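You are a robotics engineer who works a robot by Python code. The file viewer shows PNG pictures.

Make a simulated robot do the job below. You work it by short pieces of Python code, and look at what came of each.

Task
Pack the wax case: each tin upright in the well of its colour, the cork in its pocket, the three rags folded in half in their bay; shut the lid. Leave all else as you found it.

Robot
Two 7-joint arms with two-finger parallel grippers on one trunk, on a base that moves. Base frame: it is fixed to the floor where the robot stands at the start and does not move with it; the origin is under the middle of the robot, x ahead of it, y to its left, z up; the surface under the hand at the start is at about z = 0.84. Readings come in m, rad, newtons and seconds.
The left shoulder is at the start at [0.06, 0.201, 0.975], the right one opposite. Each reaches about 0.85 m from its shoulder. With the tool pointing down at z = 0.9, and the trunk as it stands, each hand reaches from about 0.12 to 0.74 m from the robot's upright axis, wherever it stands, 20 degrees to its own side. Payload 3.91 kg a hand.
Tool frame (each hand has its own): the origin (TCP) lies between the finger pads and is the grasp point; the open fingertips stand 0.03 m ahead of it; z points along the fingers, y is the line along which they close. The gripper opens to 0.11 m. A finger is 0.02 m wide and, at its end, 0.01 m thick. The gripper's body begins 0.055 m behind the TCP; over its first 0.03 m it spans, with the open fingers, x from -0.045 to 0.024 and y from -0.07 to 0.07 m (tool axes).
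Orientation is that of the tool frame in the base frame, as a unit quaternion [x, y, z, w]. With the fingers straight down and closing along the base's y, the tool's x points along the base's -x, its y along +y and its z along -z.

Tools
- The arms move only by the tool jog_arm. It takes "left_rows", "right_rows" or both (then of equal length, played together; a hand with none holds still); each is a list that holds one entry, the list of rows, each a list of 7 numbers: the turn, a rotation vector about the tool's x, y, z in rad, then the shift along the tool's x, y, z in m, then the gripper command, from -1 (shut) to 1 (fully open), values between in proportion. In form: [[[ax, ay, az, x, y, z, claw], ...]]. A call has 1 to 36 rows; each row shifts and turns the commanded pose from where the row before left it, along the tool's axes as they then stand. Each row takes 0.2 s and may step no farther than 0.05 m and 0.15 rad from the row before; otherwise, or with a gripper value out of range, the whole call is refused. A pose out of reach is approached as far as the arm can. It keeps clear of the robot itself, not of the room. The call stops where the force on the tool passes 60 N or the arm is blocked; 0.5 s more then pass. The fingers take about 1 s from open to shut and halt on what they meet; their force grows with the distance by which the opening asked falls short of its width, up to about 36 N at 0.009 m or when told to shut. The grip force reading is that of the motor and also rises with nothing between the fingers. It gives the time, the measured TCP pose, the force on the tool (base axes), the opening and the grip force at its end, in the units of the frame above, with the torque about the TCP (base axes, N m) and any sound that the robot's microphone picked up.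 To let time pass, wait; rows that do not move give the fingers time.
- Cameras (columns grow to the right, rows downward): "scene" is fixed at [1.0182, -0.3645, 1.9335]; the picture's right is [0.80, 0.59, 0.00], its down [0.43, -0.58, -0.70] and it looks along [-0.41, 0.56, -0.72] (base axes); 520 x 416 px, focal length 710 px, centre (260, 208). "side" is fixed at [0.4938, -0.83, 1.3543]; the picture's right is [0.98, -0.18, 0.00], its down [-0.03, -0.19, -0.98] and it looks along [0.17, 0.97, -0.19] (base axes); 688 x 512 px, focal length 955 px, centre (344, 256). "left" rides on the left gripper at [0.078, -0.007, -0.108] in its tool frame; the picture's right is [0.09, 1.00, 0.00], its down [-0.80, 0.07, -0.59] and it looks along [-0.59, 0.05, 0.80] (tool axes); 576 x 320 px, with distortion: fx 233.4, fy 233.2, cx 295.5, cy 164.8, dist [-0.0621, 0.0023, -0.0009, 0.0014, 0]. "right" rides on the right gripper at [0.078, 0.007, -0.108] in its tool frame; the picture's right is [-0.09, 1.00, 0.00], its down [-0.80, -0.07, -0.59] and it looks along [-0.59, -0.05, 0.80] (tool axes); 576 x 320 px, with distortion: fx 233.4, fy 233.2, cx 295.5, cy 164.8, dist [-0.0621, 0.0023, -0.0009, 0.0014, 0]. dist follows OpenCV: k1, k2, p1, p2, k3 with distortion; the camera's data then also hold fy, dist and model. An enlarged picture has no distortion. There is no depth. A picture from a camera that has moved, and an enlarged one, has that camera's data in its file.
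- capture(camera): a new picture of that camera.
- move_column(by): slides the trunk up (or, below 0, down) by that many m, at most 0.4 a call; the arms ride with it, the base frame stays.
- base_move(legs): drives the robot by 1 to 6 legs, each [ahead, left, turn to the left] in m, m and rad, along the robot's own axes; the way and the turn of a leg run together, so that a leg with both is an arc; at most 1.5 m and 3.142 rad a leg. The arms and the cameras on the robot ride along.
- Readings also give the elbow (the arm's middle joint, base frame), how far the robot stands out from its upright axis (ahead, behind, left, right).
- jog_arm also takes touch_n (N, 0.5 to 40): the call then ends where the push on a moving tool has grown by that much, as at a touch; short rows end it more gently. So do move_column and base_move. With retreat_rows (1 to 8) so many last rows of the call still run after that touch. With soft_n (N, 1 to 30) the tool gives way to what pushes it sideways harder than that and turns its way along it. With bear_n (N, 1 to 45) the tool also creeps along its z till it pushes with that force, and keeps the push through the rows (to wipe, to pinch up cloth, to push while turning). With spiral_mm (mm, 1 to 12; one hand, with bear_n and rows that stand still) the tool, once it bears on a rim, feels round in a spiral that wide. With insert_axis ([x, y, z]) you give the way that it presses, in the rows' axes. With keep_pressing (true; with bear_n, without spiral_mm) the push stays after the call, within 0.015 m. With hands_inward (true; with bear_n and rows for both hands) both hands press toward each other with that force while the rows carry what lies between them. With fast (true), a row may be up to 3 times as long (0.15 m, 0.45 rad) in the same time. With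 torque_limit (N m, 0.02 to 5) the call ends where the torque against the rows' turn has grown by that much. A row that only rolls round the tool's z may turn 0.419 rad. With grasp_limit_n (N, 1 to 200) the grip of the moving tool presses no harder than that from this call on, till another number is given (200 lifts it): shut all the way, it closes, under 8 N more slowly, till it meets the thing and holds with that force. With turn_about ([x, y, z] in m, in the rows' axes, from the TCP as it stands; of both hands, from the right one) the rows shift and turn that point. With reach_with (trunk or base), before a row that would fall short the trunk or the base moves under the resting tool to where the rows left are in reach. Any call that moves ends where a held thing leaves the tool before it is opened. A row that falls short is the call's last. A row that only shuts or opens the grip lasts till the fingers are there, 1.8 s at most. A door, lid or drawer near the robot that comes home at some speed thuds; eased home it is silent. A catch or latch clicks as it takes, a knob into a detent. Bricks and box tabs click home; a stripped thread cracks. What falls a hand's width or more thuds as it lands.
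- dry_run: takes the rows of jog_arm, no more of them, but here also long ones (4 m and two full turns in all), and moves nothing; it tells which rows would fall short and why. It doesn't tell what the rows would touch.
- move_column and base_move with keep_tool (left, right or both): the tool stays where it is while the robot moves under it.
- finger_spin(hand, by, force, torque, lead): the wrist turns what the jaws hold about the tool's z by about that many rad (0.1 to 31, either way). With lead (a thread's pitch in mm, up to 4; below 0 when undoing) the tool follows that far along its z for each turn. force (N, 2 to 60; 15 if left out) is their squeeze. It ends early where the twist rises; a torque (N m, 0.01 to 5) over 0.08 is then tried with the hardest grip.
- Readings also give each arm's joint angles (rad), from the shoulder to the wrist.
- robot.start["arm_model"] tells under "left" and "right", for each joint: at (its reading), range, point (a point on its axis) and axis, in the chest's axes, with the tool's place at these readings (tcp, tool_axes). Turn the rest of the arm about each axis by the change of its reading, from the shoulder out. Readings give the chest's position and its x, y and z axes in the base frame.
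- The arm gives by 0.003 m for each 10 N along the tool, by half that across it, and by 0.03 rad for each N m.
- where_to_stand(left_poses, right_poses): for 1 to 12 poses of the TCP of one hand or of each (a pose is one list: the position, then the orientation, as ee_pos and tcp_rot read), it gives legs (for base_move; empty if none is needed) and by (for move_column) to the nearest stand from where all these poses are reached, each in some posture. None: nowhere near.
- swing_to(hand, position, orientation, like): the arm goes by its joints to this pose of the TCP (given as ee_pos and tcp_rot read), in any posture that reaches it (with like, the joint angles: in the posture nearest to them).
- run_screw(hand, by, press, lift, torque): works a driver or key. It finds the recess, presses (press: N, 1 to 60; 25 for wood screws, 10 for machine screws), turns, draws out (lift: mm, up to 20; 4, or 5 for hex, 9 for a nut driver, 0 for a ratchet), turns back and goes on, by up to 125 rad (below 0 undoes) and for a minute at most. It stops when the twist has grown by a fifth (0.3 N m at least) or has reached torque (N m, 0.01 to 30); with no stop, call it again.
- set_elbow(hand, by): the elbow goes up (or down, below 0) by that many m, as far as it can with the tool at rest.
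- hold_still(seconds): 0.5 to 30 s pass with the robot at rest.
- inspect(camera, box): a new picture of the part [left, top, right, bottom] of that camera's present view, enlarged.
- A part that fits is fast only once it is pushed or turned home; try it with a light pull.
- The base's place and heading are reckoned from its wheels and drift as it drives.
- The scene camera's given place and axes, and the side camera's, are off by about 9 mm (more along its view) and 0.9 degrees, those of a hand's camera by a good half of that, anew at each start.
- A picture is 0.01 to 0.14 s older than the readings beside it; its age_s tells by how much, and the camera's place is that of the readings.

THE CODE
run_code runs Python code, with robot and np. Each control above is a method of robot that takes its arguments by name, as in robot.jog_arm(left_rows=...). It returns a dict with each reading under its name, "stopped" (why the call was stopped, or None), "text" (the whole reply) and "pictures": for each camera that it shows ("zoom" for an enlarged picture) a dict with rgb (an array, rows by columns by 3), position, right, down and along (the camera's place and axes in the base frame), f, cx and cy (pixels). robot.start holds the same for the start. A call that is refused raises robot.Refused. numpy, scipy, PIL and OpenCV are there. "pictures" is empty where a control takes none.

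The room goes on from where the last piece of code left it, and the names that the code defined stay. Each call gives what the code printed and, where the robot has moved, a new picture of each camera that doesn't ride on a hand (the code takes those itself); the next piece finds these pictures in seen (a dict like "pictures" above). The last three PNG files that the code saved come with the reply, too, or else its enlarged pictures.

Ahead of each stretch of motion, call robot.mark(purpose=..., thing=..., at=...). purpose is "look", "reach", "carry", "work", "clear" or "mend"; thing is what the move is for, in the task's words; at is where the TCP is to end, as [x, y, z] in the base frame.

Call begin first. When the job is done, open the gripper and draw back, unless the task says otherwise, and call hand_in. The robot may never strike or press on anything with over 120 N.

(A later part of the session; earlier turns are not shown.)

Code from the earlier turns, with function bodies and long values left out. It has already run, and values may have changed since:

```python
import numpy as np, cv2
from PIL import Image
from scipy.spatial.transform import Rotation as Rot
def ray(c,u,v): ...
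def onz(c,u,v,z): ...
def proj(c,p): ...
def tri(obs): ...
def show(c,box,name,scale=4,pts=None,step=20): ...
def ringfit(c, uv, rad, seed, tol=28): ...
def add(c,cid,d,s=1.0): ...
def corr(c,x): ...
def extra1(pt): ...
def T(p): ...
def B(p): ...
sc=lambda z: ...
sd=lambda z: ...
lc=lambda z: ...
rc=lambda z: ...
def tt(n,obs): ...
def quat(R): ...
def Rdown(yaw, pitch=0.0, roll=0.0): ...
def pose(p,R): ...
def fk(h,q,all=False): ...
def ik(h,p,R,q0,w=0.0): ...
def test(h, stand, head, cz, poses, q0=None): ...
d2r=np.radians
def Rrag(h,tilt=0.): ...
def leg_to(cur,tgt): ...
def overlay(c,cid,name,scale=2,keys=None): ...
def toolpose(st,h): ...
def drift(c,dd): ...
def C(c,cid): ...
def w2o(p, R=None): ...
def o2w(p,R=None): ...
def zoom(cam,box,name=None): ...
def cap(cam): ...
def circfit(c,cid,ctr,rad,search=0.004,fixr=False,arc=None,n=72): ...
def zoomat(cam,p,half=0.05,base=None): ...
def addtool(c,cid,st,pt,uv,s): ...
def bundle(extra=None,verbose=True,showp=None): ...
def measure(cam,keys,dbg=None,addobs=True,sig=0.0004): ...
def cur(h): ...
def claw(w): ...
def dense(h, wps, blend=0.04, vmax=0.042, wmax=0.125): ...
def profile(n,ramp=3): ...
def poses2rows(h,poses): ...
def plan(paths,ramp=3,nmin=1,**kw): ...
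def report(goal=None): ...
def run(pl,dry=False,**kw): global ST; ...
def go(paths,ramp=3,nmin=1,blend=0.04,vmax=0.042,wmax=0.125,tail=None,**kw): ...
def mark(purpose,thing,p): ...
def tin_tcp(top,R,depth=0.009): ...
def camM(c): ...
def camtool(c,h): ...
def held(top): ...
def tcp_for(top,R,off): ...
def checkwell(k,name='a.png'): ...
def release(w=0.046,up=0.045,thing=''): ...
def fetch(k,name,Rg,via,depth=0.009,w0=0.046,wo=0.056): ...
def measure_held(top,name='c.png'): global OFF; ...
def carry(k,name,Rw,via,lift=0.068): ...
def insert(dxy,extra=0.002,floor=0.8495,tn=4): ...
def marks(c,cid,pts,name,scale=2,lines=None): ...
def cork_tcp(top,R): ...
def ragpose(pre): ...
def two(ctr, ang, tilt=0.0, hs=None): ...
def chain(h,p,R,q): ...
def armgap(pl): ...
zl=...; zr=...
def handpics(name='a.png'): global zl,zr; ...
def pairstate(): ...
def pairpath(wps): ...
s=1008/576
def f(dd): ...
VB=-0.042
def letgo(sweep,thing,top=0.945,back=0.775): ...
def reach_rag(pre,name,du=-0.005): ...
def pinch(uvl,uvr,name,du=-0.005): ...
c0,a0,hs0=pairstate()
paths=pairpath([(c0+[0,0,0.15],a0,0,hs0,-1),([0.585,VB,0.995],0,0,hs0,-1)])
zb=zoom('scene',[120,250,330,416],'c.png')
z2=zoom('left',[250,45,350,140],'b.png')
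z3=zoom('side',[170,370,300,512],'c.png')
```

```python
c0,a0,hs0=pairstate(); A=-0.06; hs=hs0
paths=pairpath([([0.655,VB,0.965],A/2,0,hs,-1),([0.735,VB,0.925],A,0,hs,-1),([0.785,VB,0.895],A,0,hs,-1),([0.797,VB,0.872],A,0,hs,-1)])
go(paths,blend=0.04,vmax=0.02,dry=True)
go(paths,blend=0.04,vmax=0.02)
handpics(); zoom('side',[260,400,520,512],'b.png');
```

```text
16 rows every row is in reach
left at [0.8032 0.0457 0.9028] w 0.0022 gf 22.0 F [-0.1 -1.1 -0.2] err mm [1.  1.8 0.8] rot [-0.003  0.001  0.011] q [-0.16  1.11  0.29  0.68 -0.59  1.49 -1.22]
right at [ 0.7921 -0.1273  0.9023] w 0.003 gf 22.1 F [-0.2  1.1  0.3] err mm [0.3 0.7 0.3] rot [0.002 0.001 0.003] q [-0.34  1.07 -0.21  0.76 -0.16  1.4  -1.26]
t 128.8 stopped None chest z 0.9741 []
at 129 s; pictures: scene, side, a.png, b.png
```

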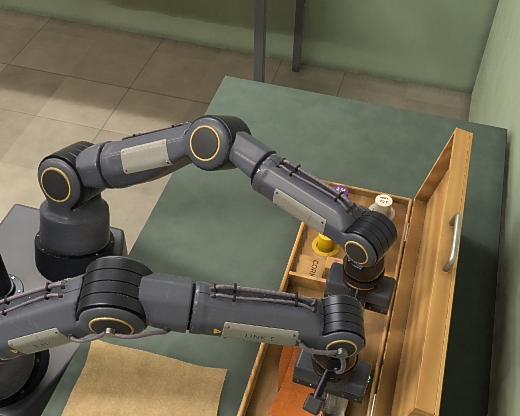

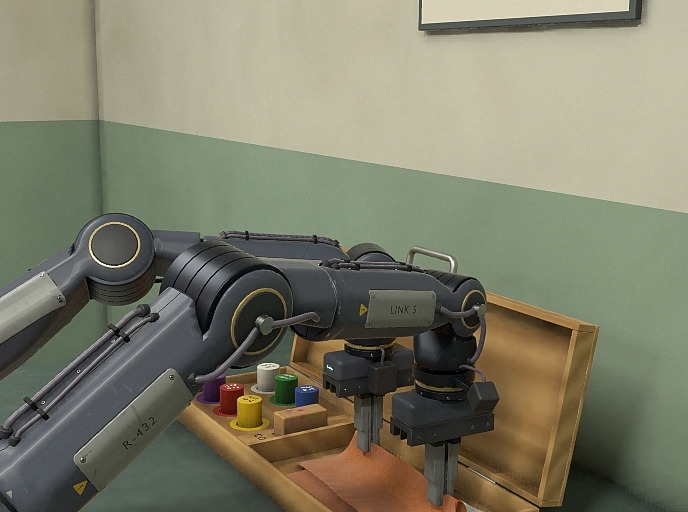

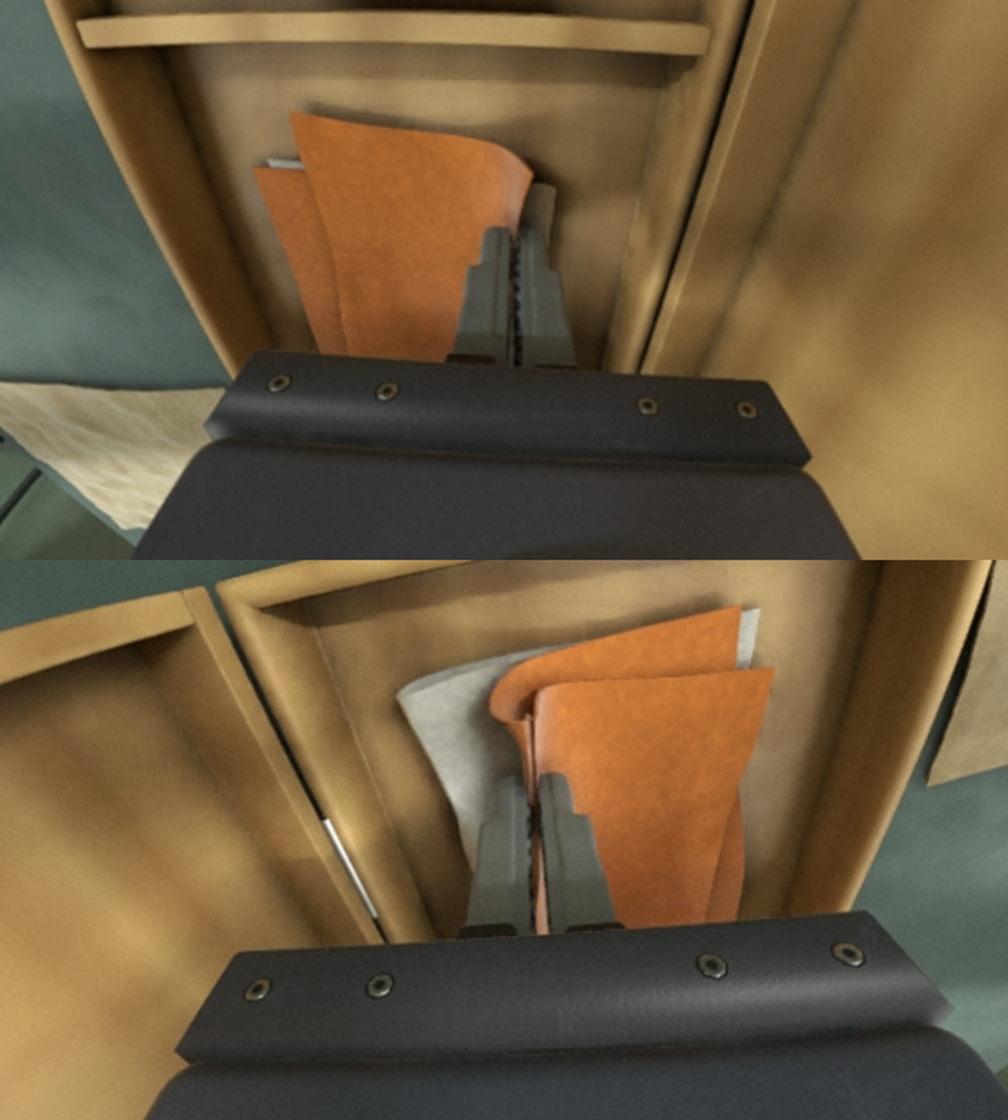

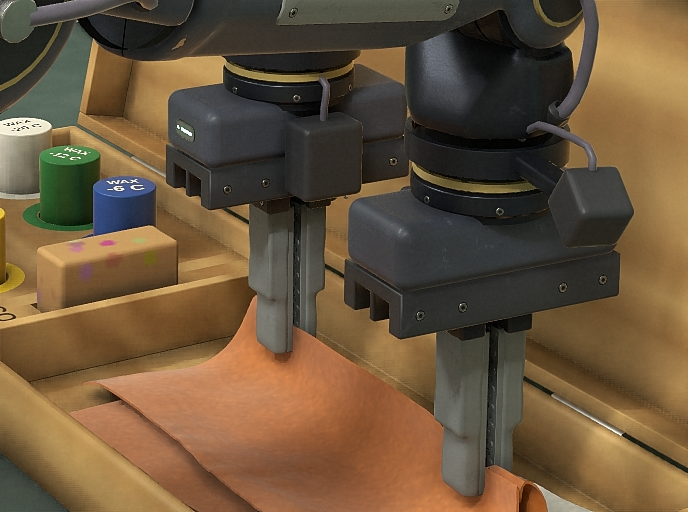

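```python
def letgo(sweep,thing,top=0.945,back=0.775):
    pl={}
    for h in ('left','right'):
        p,R=cur(h); sw=sweep[h]; g=claw(0.024)
        pl[h]=[(p+[sw*f_,0,dz],R,g) for f_,dz in ((0.08,0),(0.25,0),(0.5,0.001),(0.75,0.005),(0.95,0.013),(1,0.026))]
        pl[h].append((p+[sw-0.004,0,0.045],R,g))
        e=np.array([back,p[1],top+0.03]); q=pl[h][-1][0]
        pl[h]+=[(q+(e-q)*t,R,g) for t in (0.55,0.88,1)]
    mark('clear',thing,pl['left'][-1][0]); return pl
pl=letgo({'left':-0.016,'right':0.024},'orange rag'); run(pl)
handpics(); za=zoom('left',[170,20,370,130],'b.png'); zb=zoom('right',[215,5,415,120],'c.png')
```

```text
left at [0.7745 0.0452 0.9755] w 0.0243 gf 0.1 F [-0.1  0.1 -0.2] err mm [-0.5 -0.5  0.5] rot [-0.    -0.    -0.008] q [-0.2   0.97  0.3   0.74 -0.56  1.6  -1.21]
right at [ 0.7749 -0.1278  0.9752] w 0.024 gf 0.0 F [ 0.1 -0.1  0.2] err mm [-0.1 -0.6  0.2] rot [0. 0. 0.] q [-0.38  0.97 -0.2   0.72 -0.17  1.55 -1.25]
t 131.2 stopped None chest z 0.9741 []
at 131 s; pictures: scene, side, a.png, b.png, c.png
```

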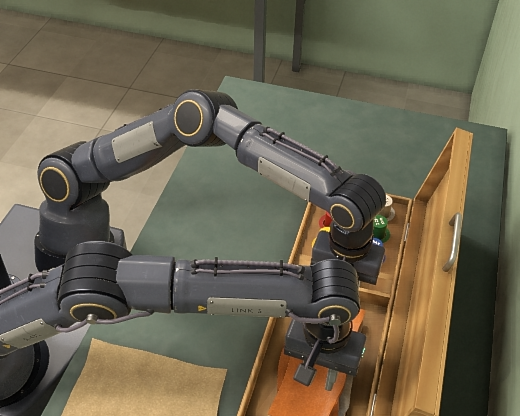

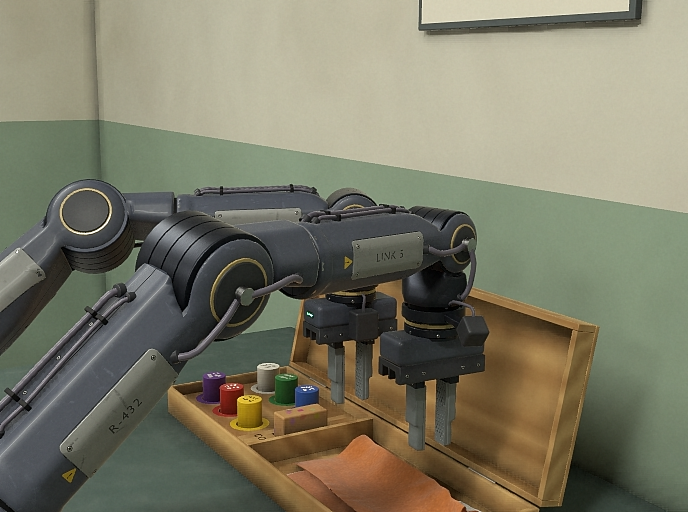

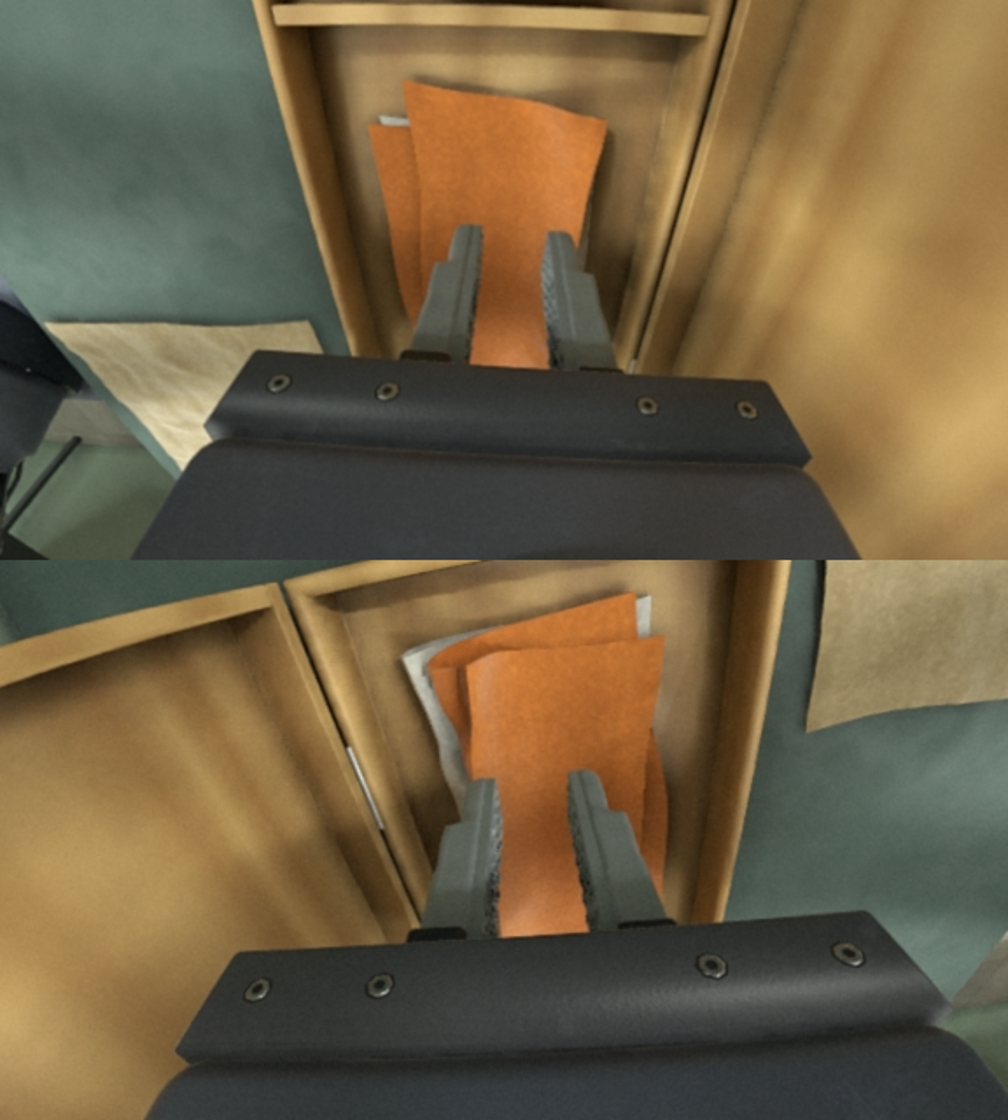

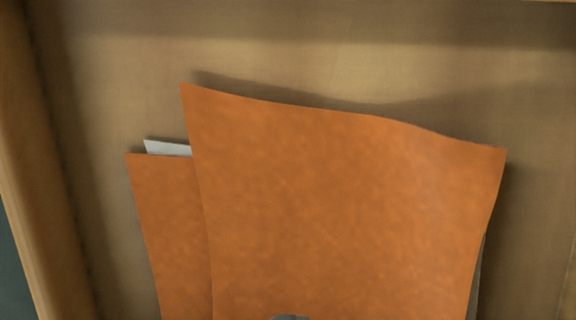

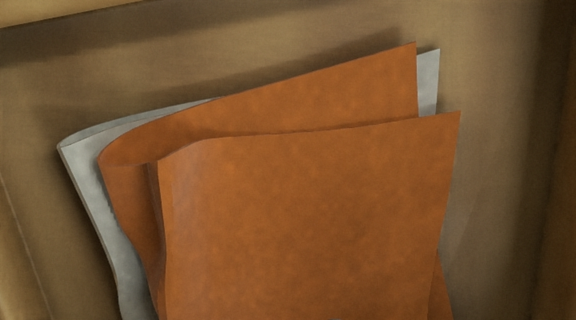

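```python
zs=zoom('side',[270,410,490,512],'a.png')
for n,c,uv,z in [('top L',lc(za),(180,82),0.855),('bot L',lc(za),(125,153),0.854),('fold L',lc(za),(507,148),0.875),('white L',lc(za),(144,139),0.852),('top R',rc(zb),(461,111),0.858),('bot R',rc(zb),(416,41),0.855),('white R',rc(zb),(441,48),0.853),('crimp',rc(zb),(157,162),0.878),('fold R',rc(zb),(98,157),0.865)]:
    print(n,T(onz(c,*uv,z)))
```

```text
top L [0.7149 0.0915 0.855 ]
bot L [0.6923 0.0683 0.854 ]
fold L [0.8211 0.0793 0.875 ]
white L [0.6991 0.0727 0.852 ]
top R [ 0.701 -0.159  0.858]
bot R [ 0.715 -0.18   0.855]
white R [ 0.7068 -0.1768  0.853 ]
crimp [ 0.7975 -0.1628  0.878 ]
fold R [ 0.8179 -0.1646  0.865 ]
at 131 s; pictures: a.png
```

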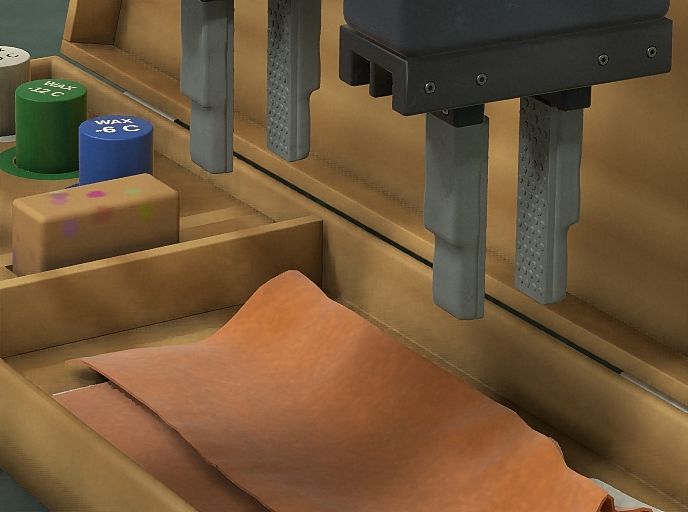

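```python
z1=zoom('right',[228,35,324,89]); Image.fromarray(z1['rgb']).resize((1152,640),Image.BICUBIC).save('a.png')
z2=zoom('side',[385,440,500,512],'b.png')
z3=zoom('scene',[270,330,378,416],'c.png')
```

```text
at 131 s; pictures: a.png, b.png, c.png
```

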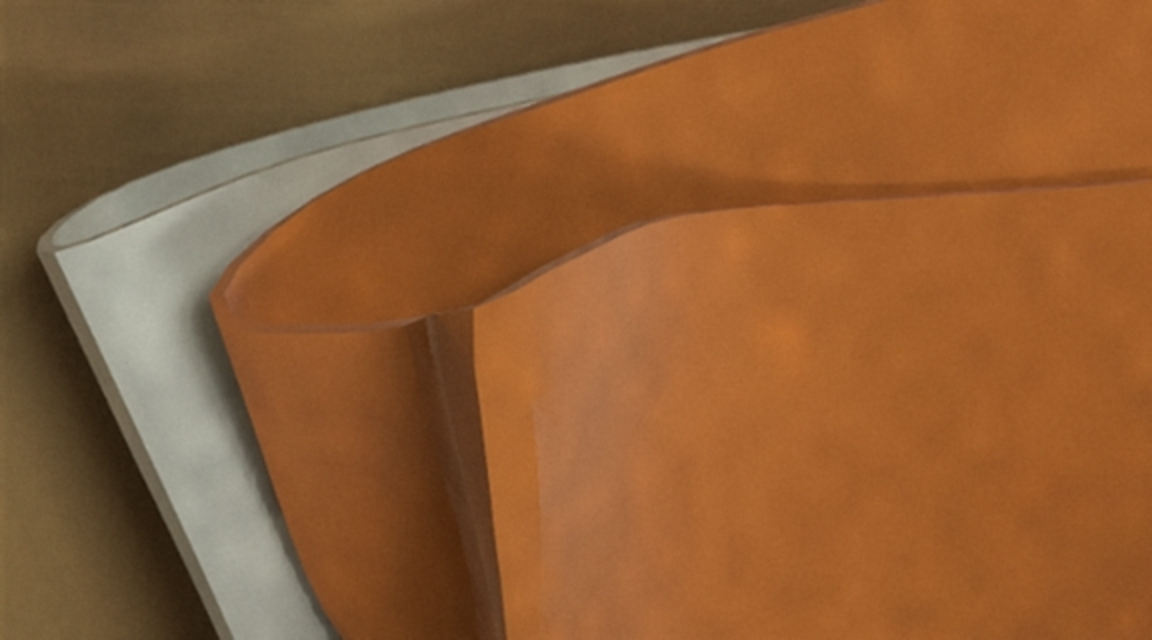

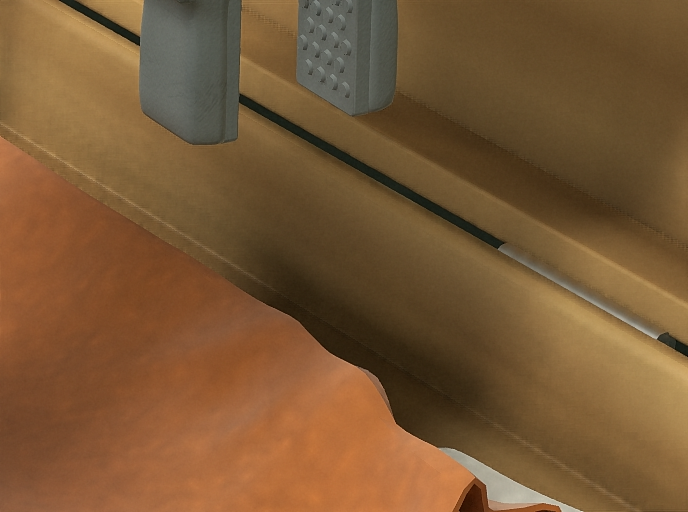

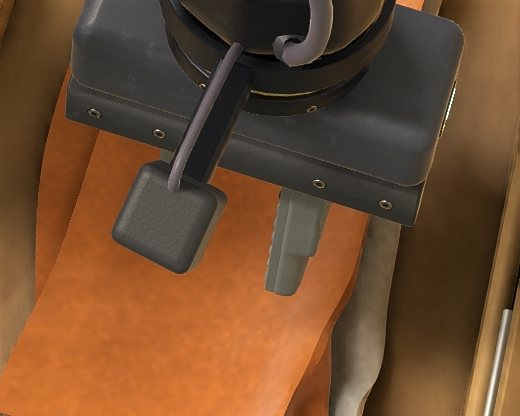

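```python
p,R=cur('left'); q=np.array([0.728,0.0915,0.887]); g=claw(0.002)
mark('mend','orange rag',q+[-0.024,-0.012,-0.006])
go({'left':[(q+[0,0,0.035],R,g),(q,R,g)]},blend=0.025,vmax=0.025)
zl=cap('left'); za=zoom('left',[170,20,420,160],'a.png'); zs=zoom('side',[255,420,380,512],'b.png')
```

```text
left at [0.7283 0.0913 0.8876] w 0.0 gf 18.8 F [-0.2  0.2  0. ] err mm [ 0.3 -0.2  0.6] rot [0. 0. 0.] q [-0.03  0.83  0.31  1.24 -0.6   1.25 -1.14]
t 133.9 stopped None chest z 0.9734 []
at 134 s; pictures: scene, side, a.png, b.png
```

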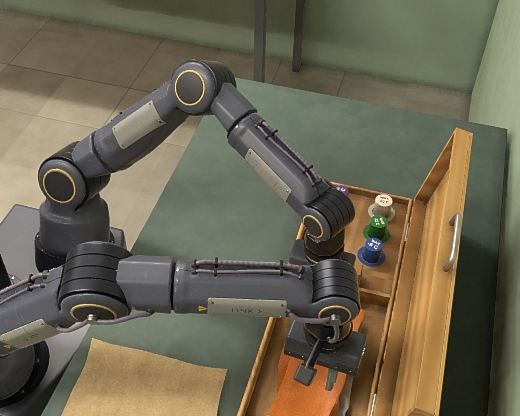

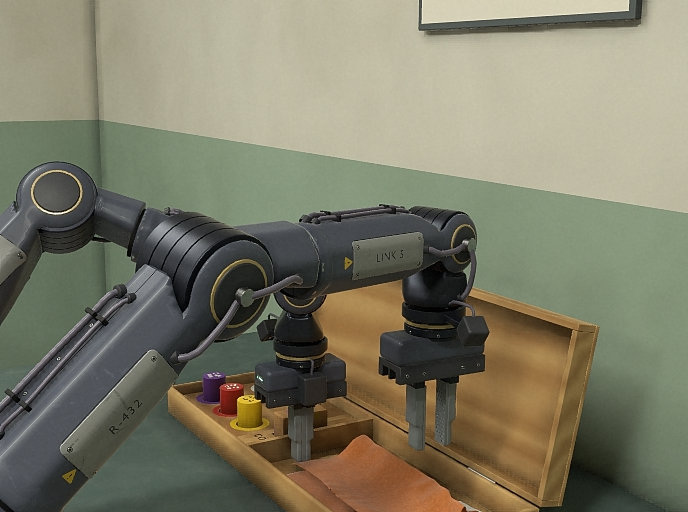

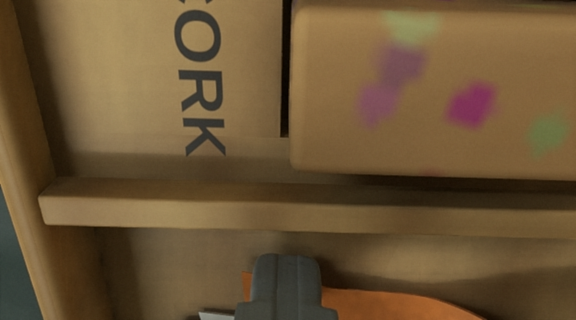

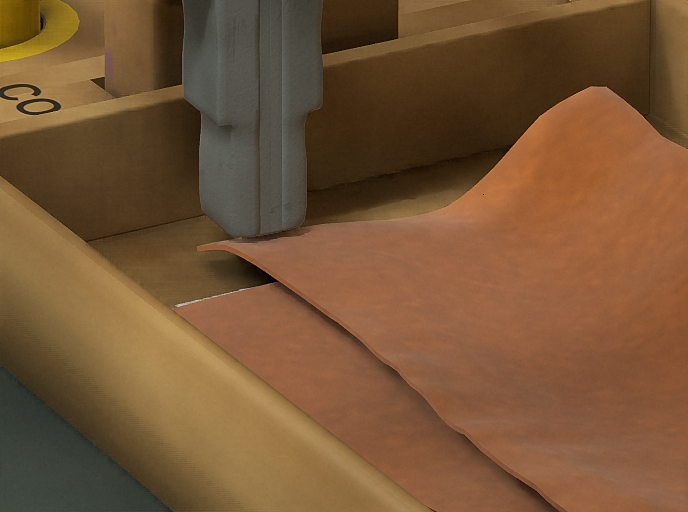

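```python
p,R=cur('left'); q=np.array([0.727,0.089,0.882]); dv=np.array([-0.024,-0.012,0])
run({'left':[(q,R,g)]*4+[(q+dv*t,R,g) for t in (0.1,0.28,0.5,0.72,0.9,1)]},bear_n=3)
zl=cap('left'); za=zoom('left',[170,20,420,160],'a.png'); zs=zoom('side',[255,420,380,512],'b.png'); zb=zoom('right',[215,5,415,120],'c.png')
```

```text
left at [0.7035 0.0776 0.8795] w 0.0 gf 18.6 F [0.7 0.6 2.5] err mm [ 0.5  0.6 -2.5] rot [-0.001 -0.003  0.   ] q [-0.05  0.79  0.31  1.36 -0.6   1.19 -1.07]
t 136.2 stopped None chest z 0.9734 []
at 136 s; pictures: scene, side, a.png, b.png, c.png
```

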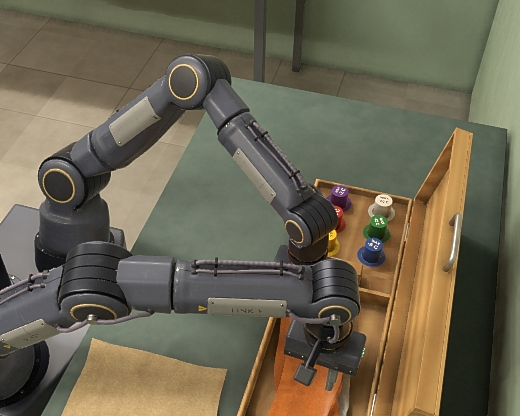

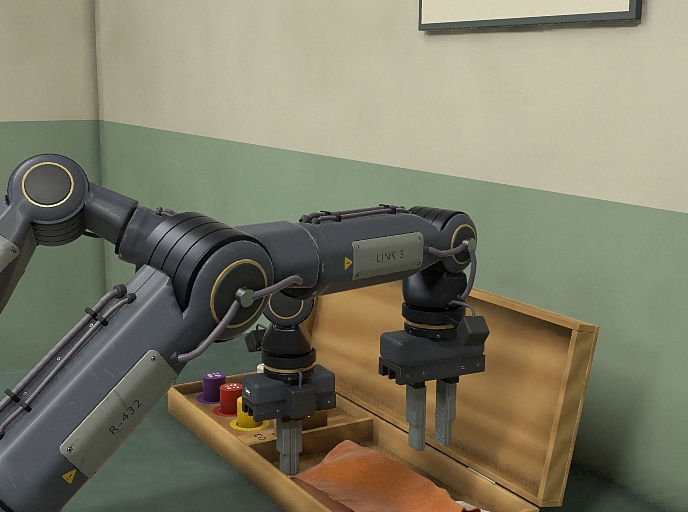

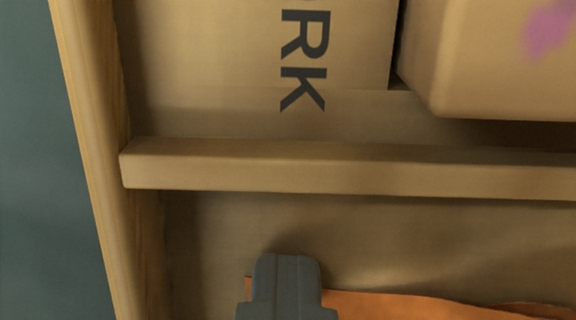

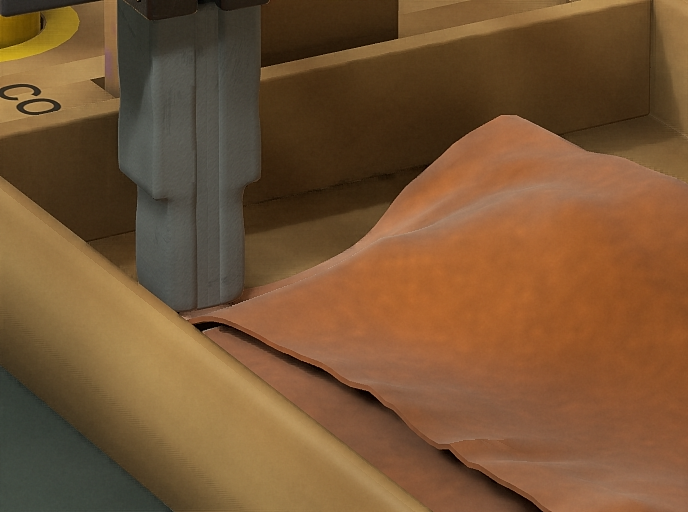

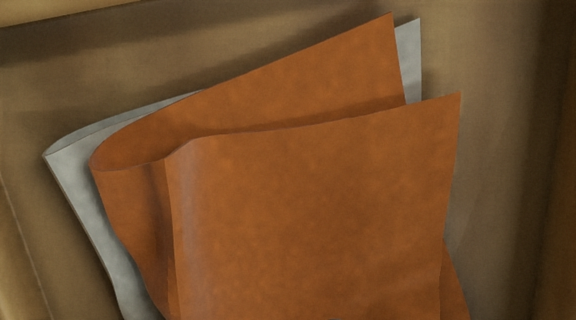

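```python
p,R=cur('left'); mark('clear','orange rag',[0.73,0.05,0.975])
go({'left':[(p+[0,0,0.04],R,g),([0.73,0.05,0.975],R,claw(0.05))]},blend=0.03,vmax=0.03)
handpics(); za=zoom('left',[200,20,400,130],'b.png'); zb=zoom('right',[215,0,415,120],'c.png')
```

```text
left at [0.7295 0.0495 0.9741] w 0.0499 gf 0.0 F [-0.2  0.2 -0.3] err mm [-0.5 -0.5 -0.9] rot [ 0.002  0.001 -0.   ] q [-0.16  0.81  0.33  1.04 -0.56  1.48 -1.11]
t 138.0 stopped None chest z 0.9734 []
at 138 s; pictures: scene, side, a.png, b.png, c.png
```

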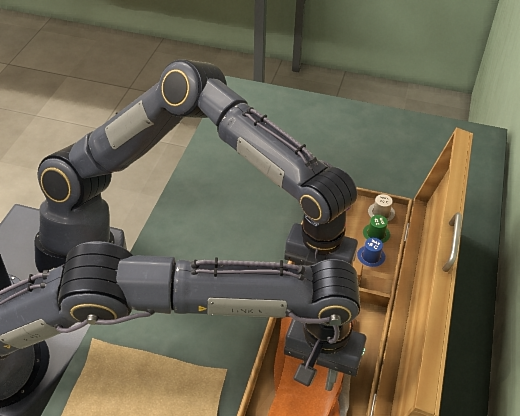

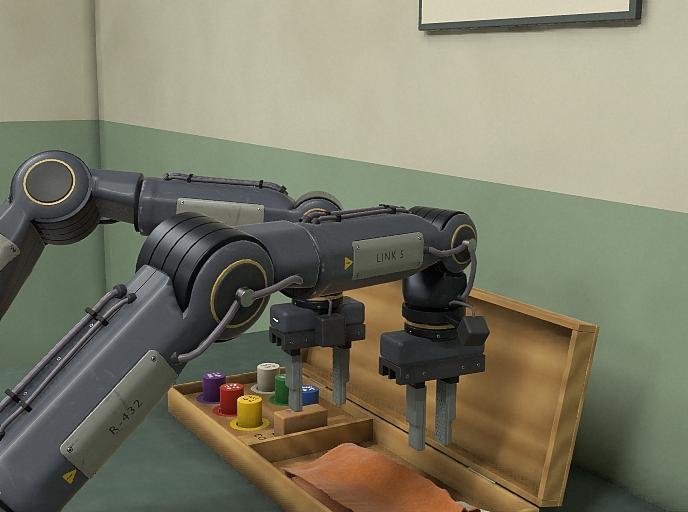

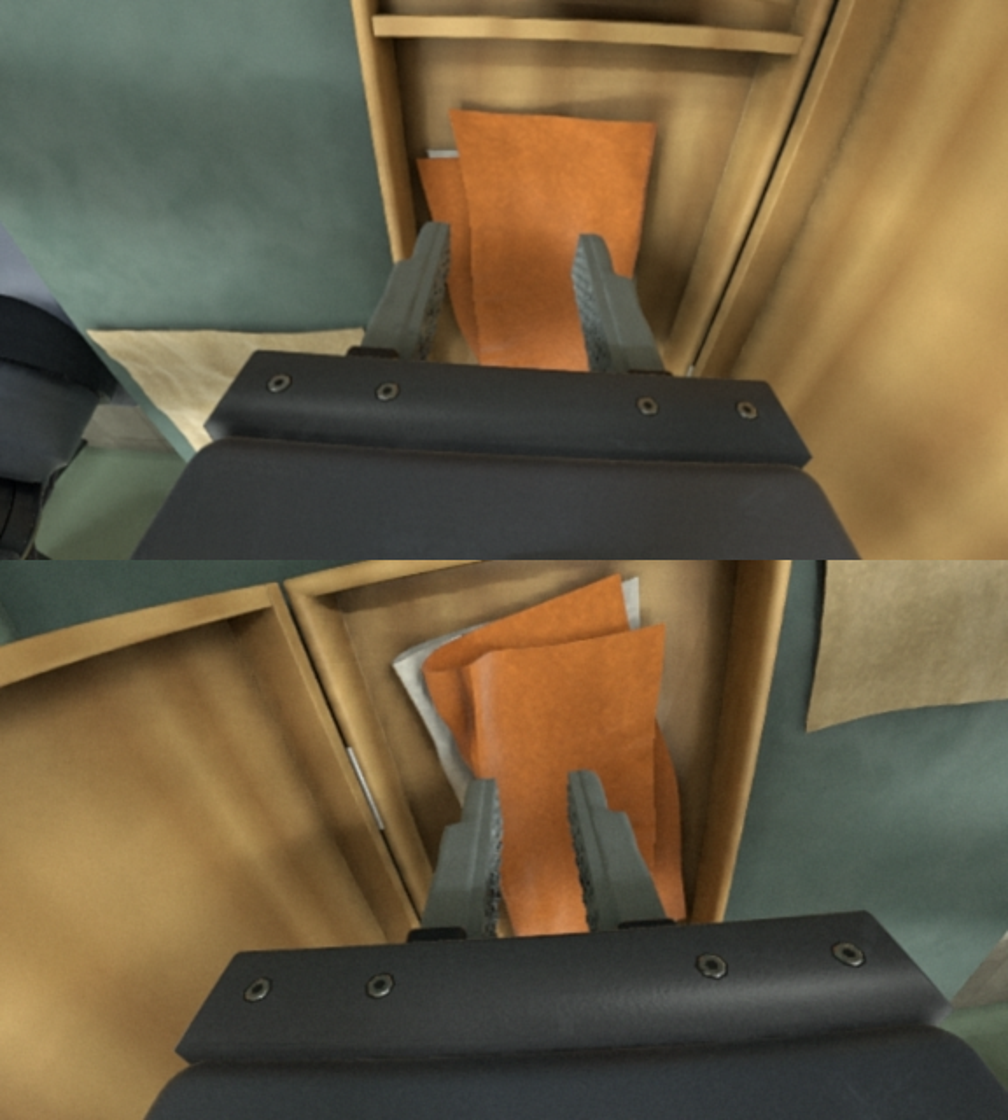

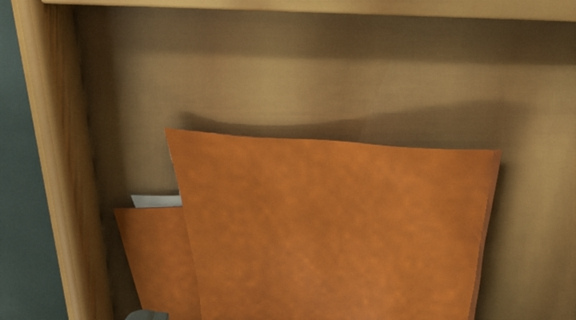

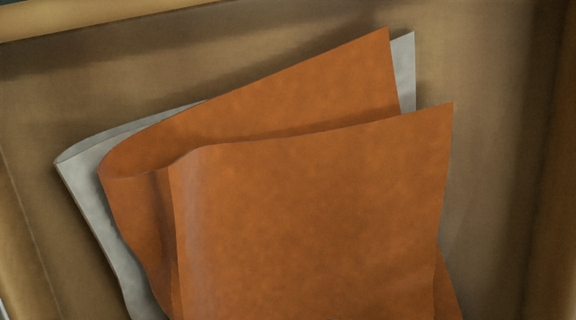

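```python
zs=zoom('side',[255,410,490,512],'a.png')
for n,c,uv,z in [('top L',lc(za),(166,128),0.855),('bot L',lc(za),(114,209),0.854),('fold L',lc(za),(500,151),0.875),('white L',lc(za),(131,195),0.852),('top R',rc(zb),(453,102),0.858),('bot R',rc(zb),(388,26),0.855),('white R',rc(zb),(414,31),0.853),('crimp',rc(zb),(169,166),0.878),('fold R',rc(zb),(98,168),0.865),('white fold R',rc(zb),(54,162),0.86)]:
    print(n,T(onz(c,*uv,z)))
zc=zoom('scene',[255,290,385,416],'b.png')
```

```text
top L [0.6939 0.0821 0.855 ]
bot L [0.673  0.0537 0.854 ]
fold L [0.8009 0.0832 0.875 ]
white L [0.6793 0.0583 0.852 ]
top R [ 0.7016 -0.1645  0.858 ]
bot R [ 0.7222 -0.1883  0.855 ]
white R [ 0.7136 -0.1856  0.853 ]
crimp [ 0.7954 -0.1633  0.878 ]
fold R [ 0.821  -0.1638  0.865 ]
white fold R [ 0.8366 -0.167   0.86  ]
at 138 s; pictures: a.png, b.png
```

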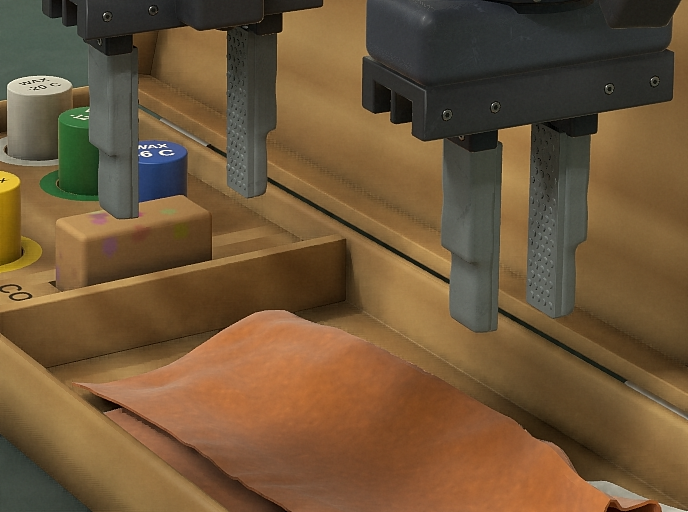

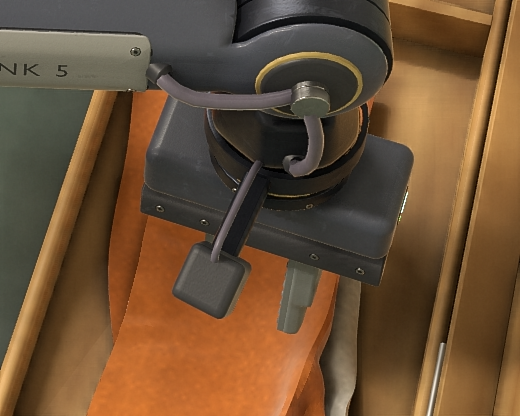

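```python
tt('top L',[(lc(za),166,128),(sd(zs),73,383)])
tt('ruck edge',[(rc(zb),169,166),(sd(zs),603,481)])
z1=zoom('right',[228,35,344,130]); marks(z1,'right',[[u,v,0.878] for u in (0.78,0.79,0.80,0.81) for v in (-0.16,-0.15,-0.14,-0.13)],'a.png')
z2=zoom('side',[385,440,500,512]); marks(z2,'side',[[u,v,0.878] for u in (0.79,0.80) for v in (-0.16,-0.14,-0.12)]+[[0.795,-0.163,z] for z in (0.87,0.86)],'b.png',scale=1)
z3=zoom('scene',[270,330,378,416]); marks(z3,'scene',[[u,v,0.878] for u in (0.79,0.80) for v in (-0.16,-0.14,-0.12,-0.1)],'c.png',scale=2)
```

```text
top L [0.6932 0.0825 0.8552] [0.0008 0.0008]
ruck edge [ 0.7933 -0.1642  0.8867] [0.0013 0.0013]
at 138 s; pictures: a.png, b.png, c.png
```

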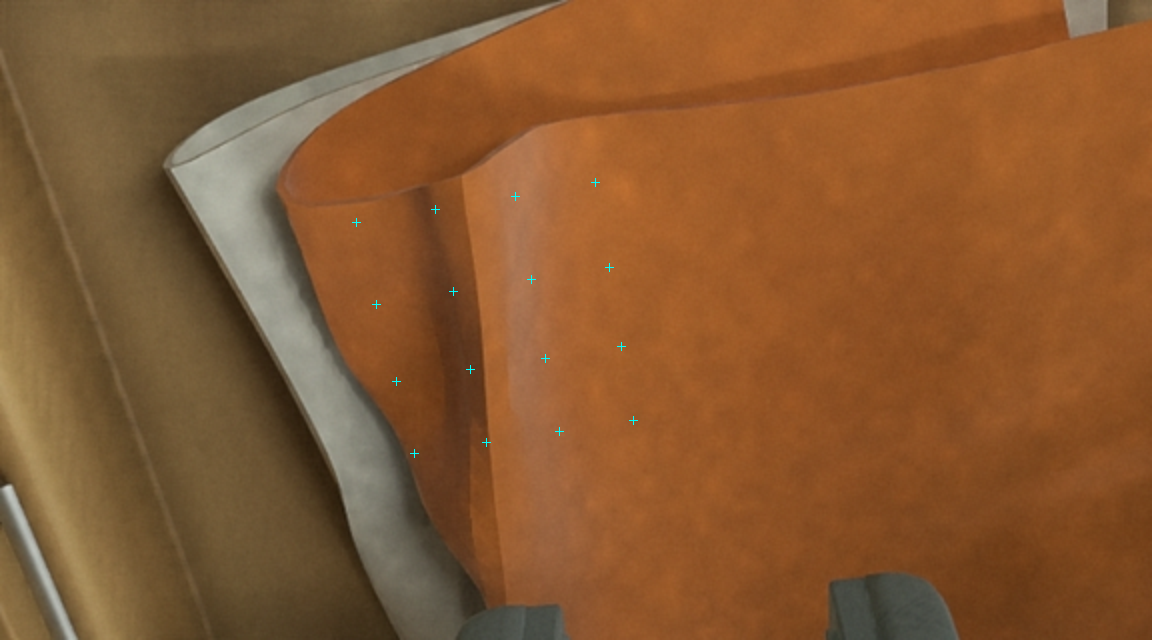

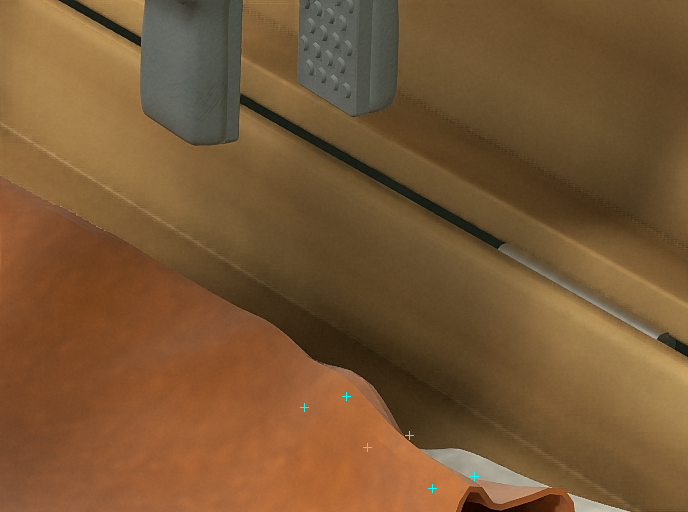

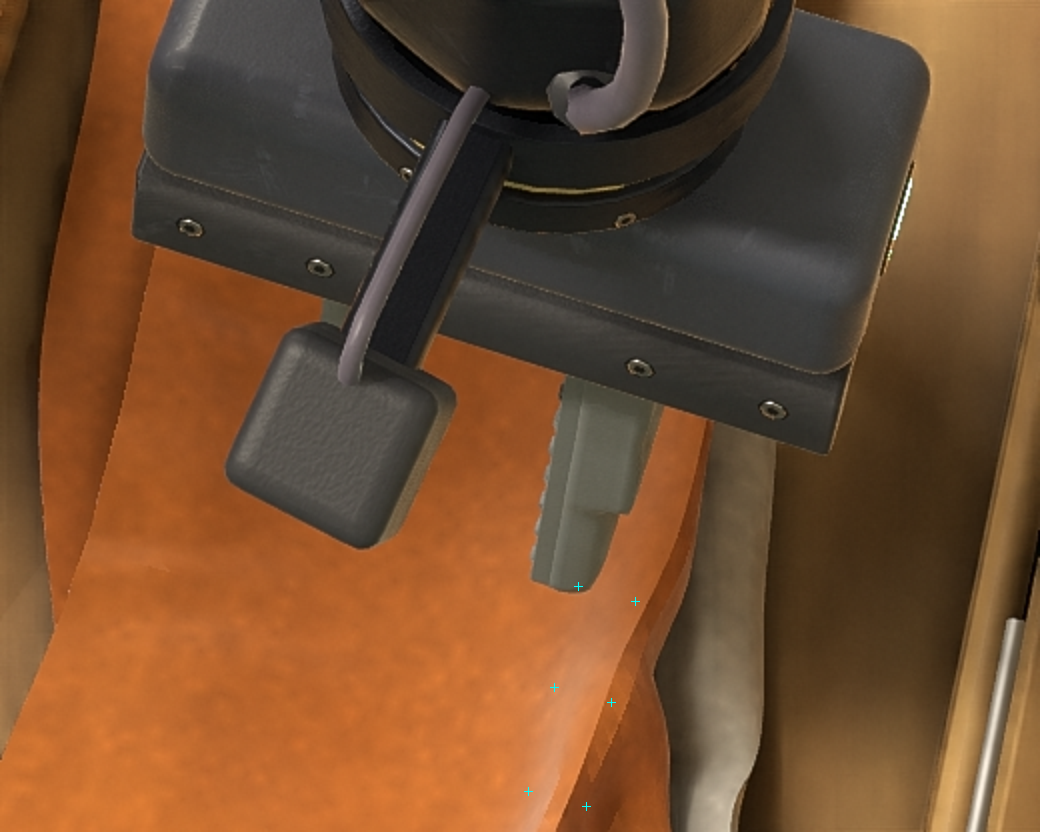

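```python
Rm=Rot.from_euler('z',d2r(1)).as_matrix()@Rrag('left'); q=np.array([0.719,0.0835,0.886]); g=claw(0.039)
mark('mend','orange rag',[0.738,0.0835,0.88])
go({'left':[(q+[0,0,0.035],Rm,g),(q,Rm,g)]},blend=0.025,vmax=0.025)
zl=cap('left'); za=zoom('left',[200,70,400,180],'a.png'); zs=zoom('side',[255,420,380,512],'b.png')
```

```text
left at [0.7189 0.084  0.8848] w 0.04 gf 0.1 F [ 0.2 -0.2  0. ] err mm [-0.1  0.5 -1.2] rot [-0.004  0.002 -0.   ] q [-0.05  0.81  0.28  1.28 -0.58  1.23 -1.04]
t 139.8 stopped None chest z 0.9734 []
at 140 s; pictures: scene, side, a.png, b.png
```

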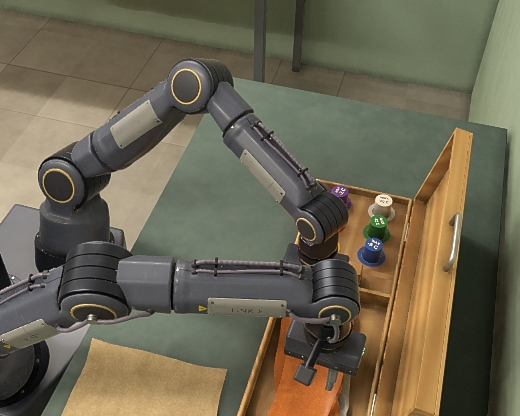

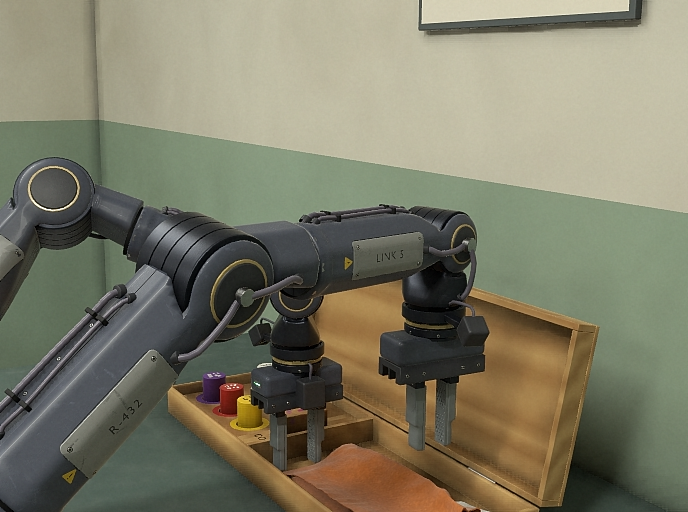

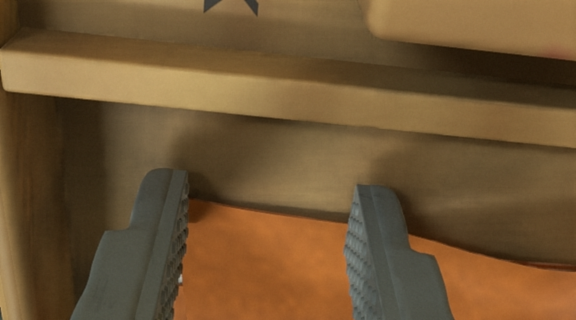

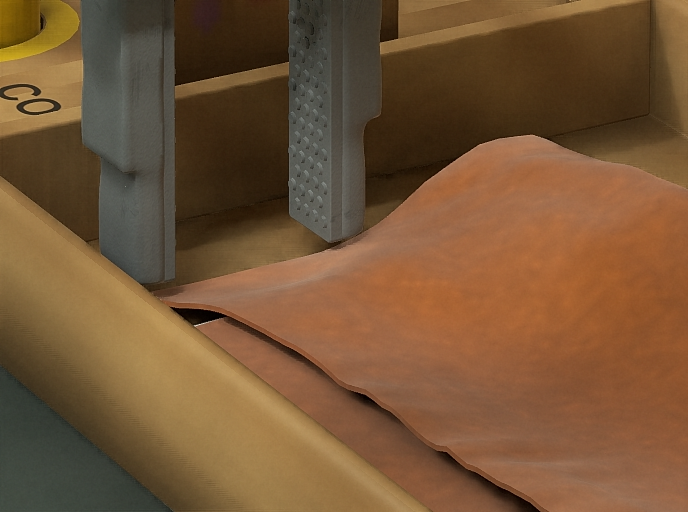

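```python
p,R=cur('left'); q=np.array([0.719,0.0815,0.881])
rows=[(q,R,g)]*3+[(q+[(0.040-w)/2,0,0],R,claw(w)) for w in (0.033,0.026,0.019,0.013)]+[(q+[0.017,0,0],R,-1),(q+[0.017,0,0],R,-1)]
run({'left':rows},bear_n=4,grasp_limit_n=20)
zl=cap('left'); za=zoom('left',[200,70,400,180],'a.png'); zs=zoom('side',[255,420,380,512],'b.png'); zb=zoom('right',[215,0,415,120],'c.png')
```

```text
left at [0.7367 0.0809 0.88  ] w 0.0 gf 28.3 F [-0.3  0.   5. ] err mm [ 0.7 -0.6 -1. ] rot [ 0.007 -0.007  0.007] q [-0.07  0.87  0.27  1.2  -0.58  1.24 -1.06]
t 142.2 stopped None chest z 0.9734 []
at 142 s; pictures: scene, side, a.png, b.png, c.png
```

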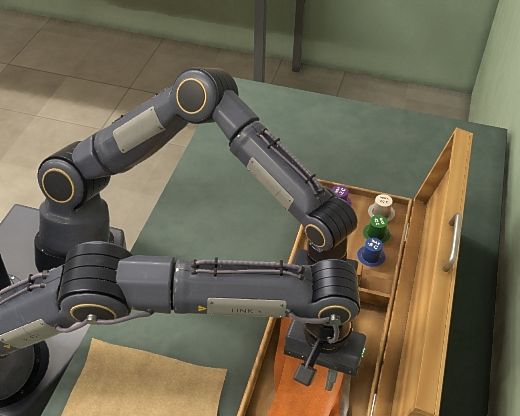

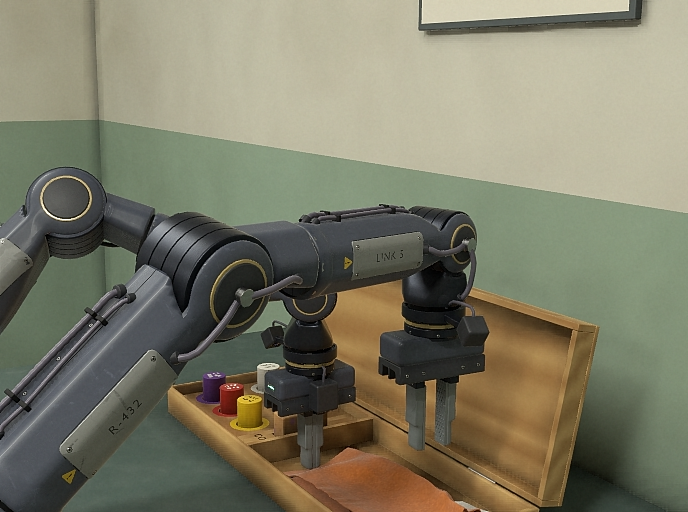

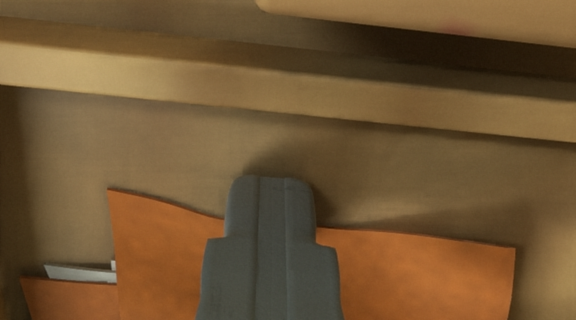

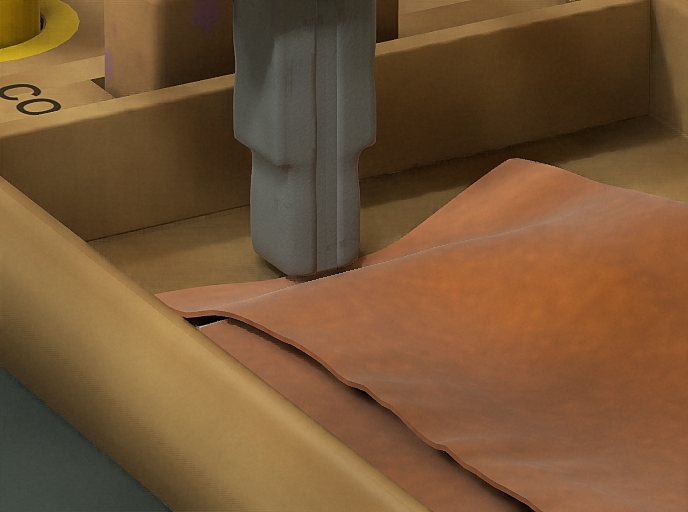

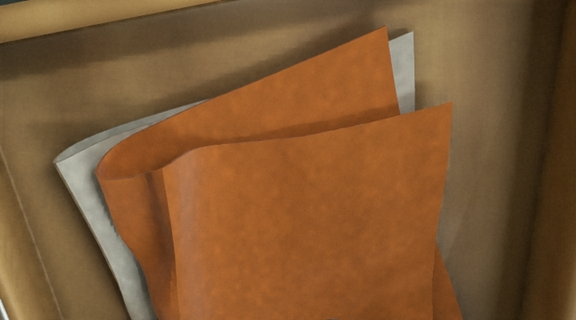

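```python
pL,RL=cur('left'); Rm=Rot.from_euler('z',d2r(-1)).as_matrix()@Rrag('right'); q=np.array([0.792,-0.148,0.8925]); g=claw(0.033)
mark('mend','orange rag',q)
go({'left':[(pL+[0,0,0.04],RL,-1),([0.735,0.06,0.975],RL,claw(0.05))],'right':[(q+[0,0,0.04],Rm,g),(q,Rm,g)]},blend=0.025,vmax=0.022)
handpics(); zb=zoom('right',[215,30,415,170],'b.png'); zs=zoom('side',[385,440,500,512],'c.png')
```

```text
left at [0.7348 0.0603 0.9729] w 0.0496 gf 0.1 F [ 0.   0.  -0.3] err mm [-0.2  0.3 -2.1] rot [ 0.     0.003 -0.003] q [-0.16  0.81  0.3   1.03 -0.54  1.48 -1.07]
right at [ 0.792  -0.1478  0.8921] w 0.033 gf 0.0 F [0.1 0.3 0.4] err mm [-0.   0.2 -0.4] rot [-0.001 -0.006  0.003] q [-0.3   1.04 -0.19  0.82 -0.18  1.36 -1.32]
t 144.4 stopped None chest z 0.9734 []
at 144 s; pictures: scene, side, a.png, b.png, c.png
```

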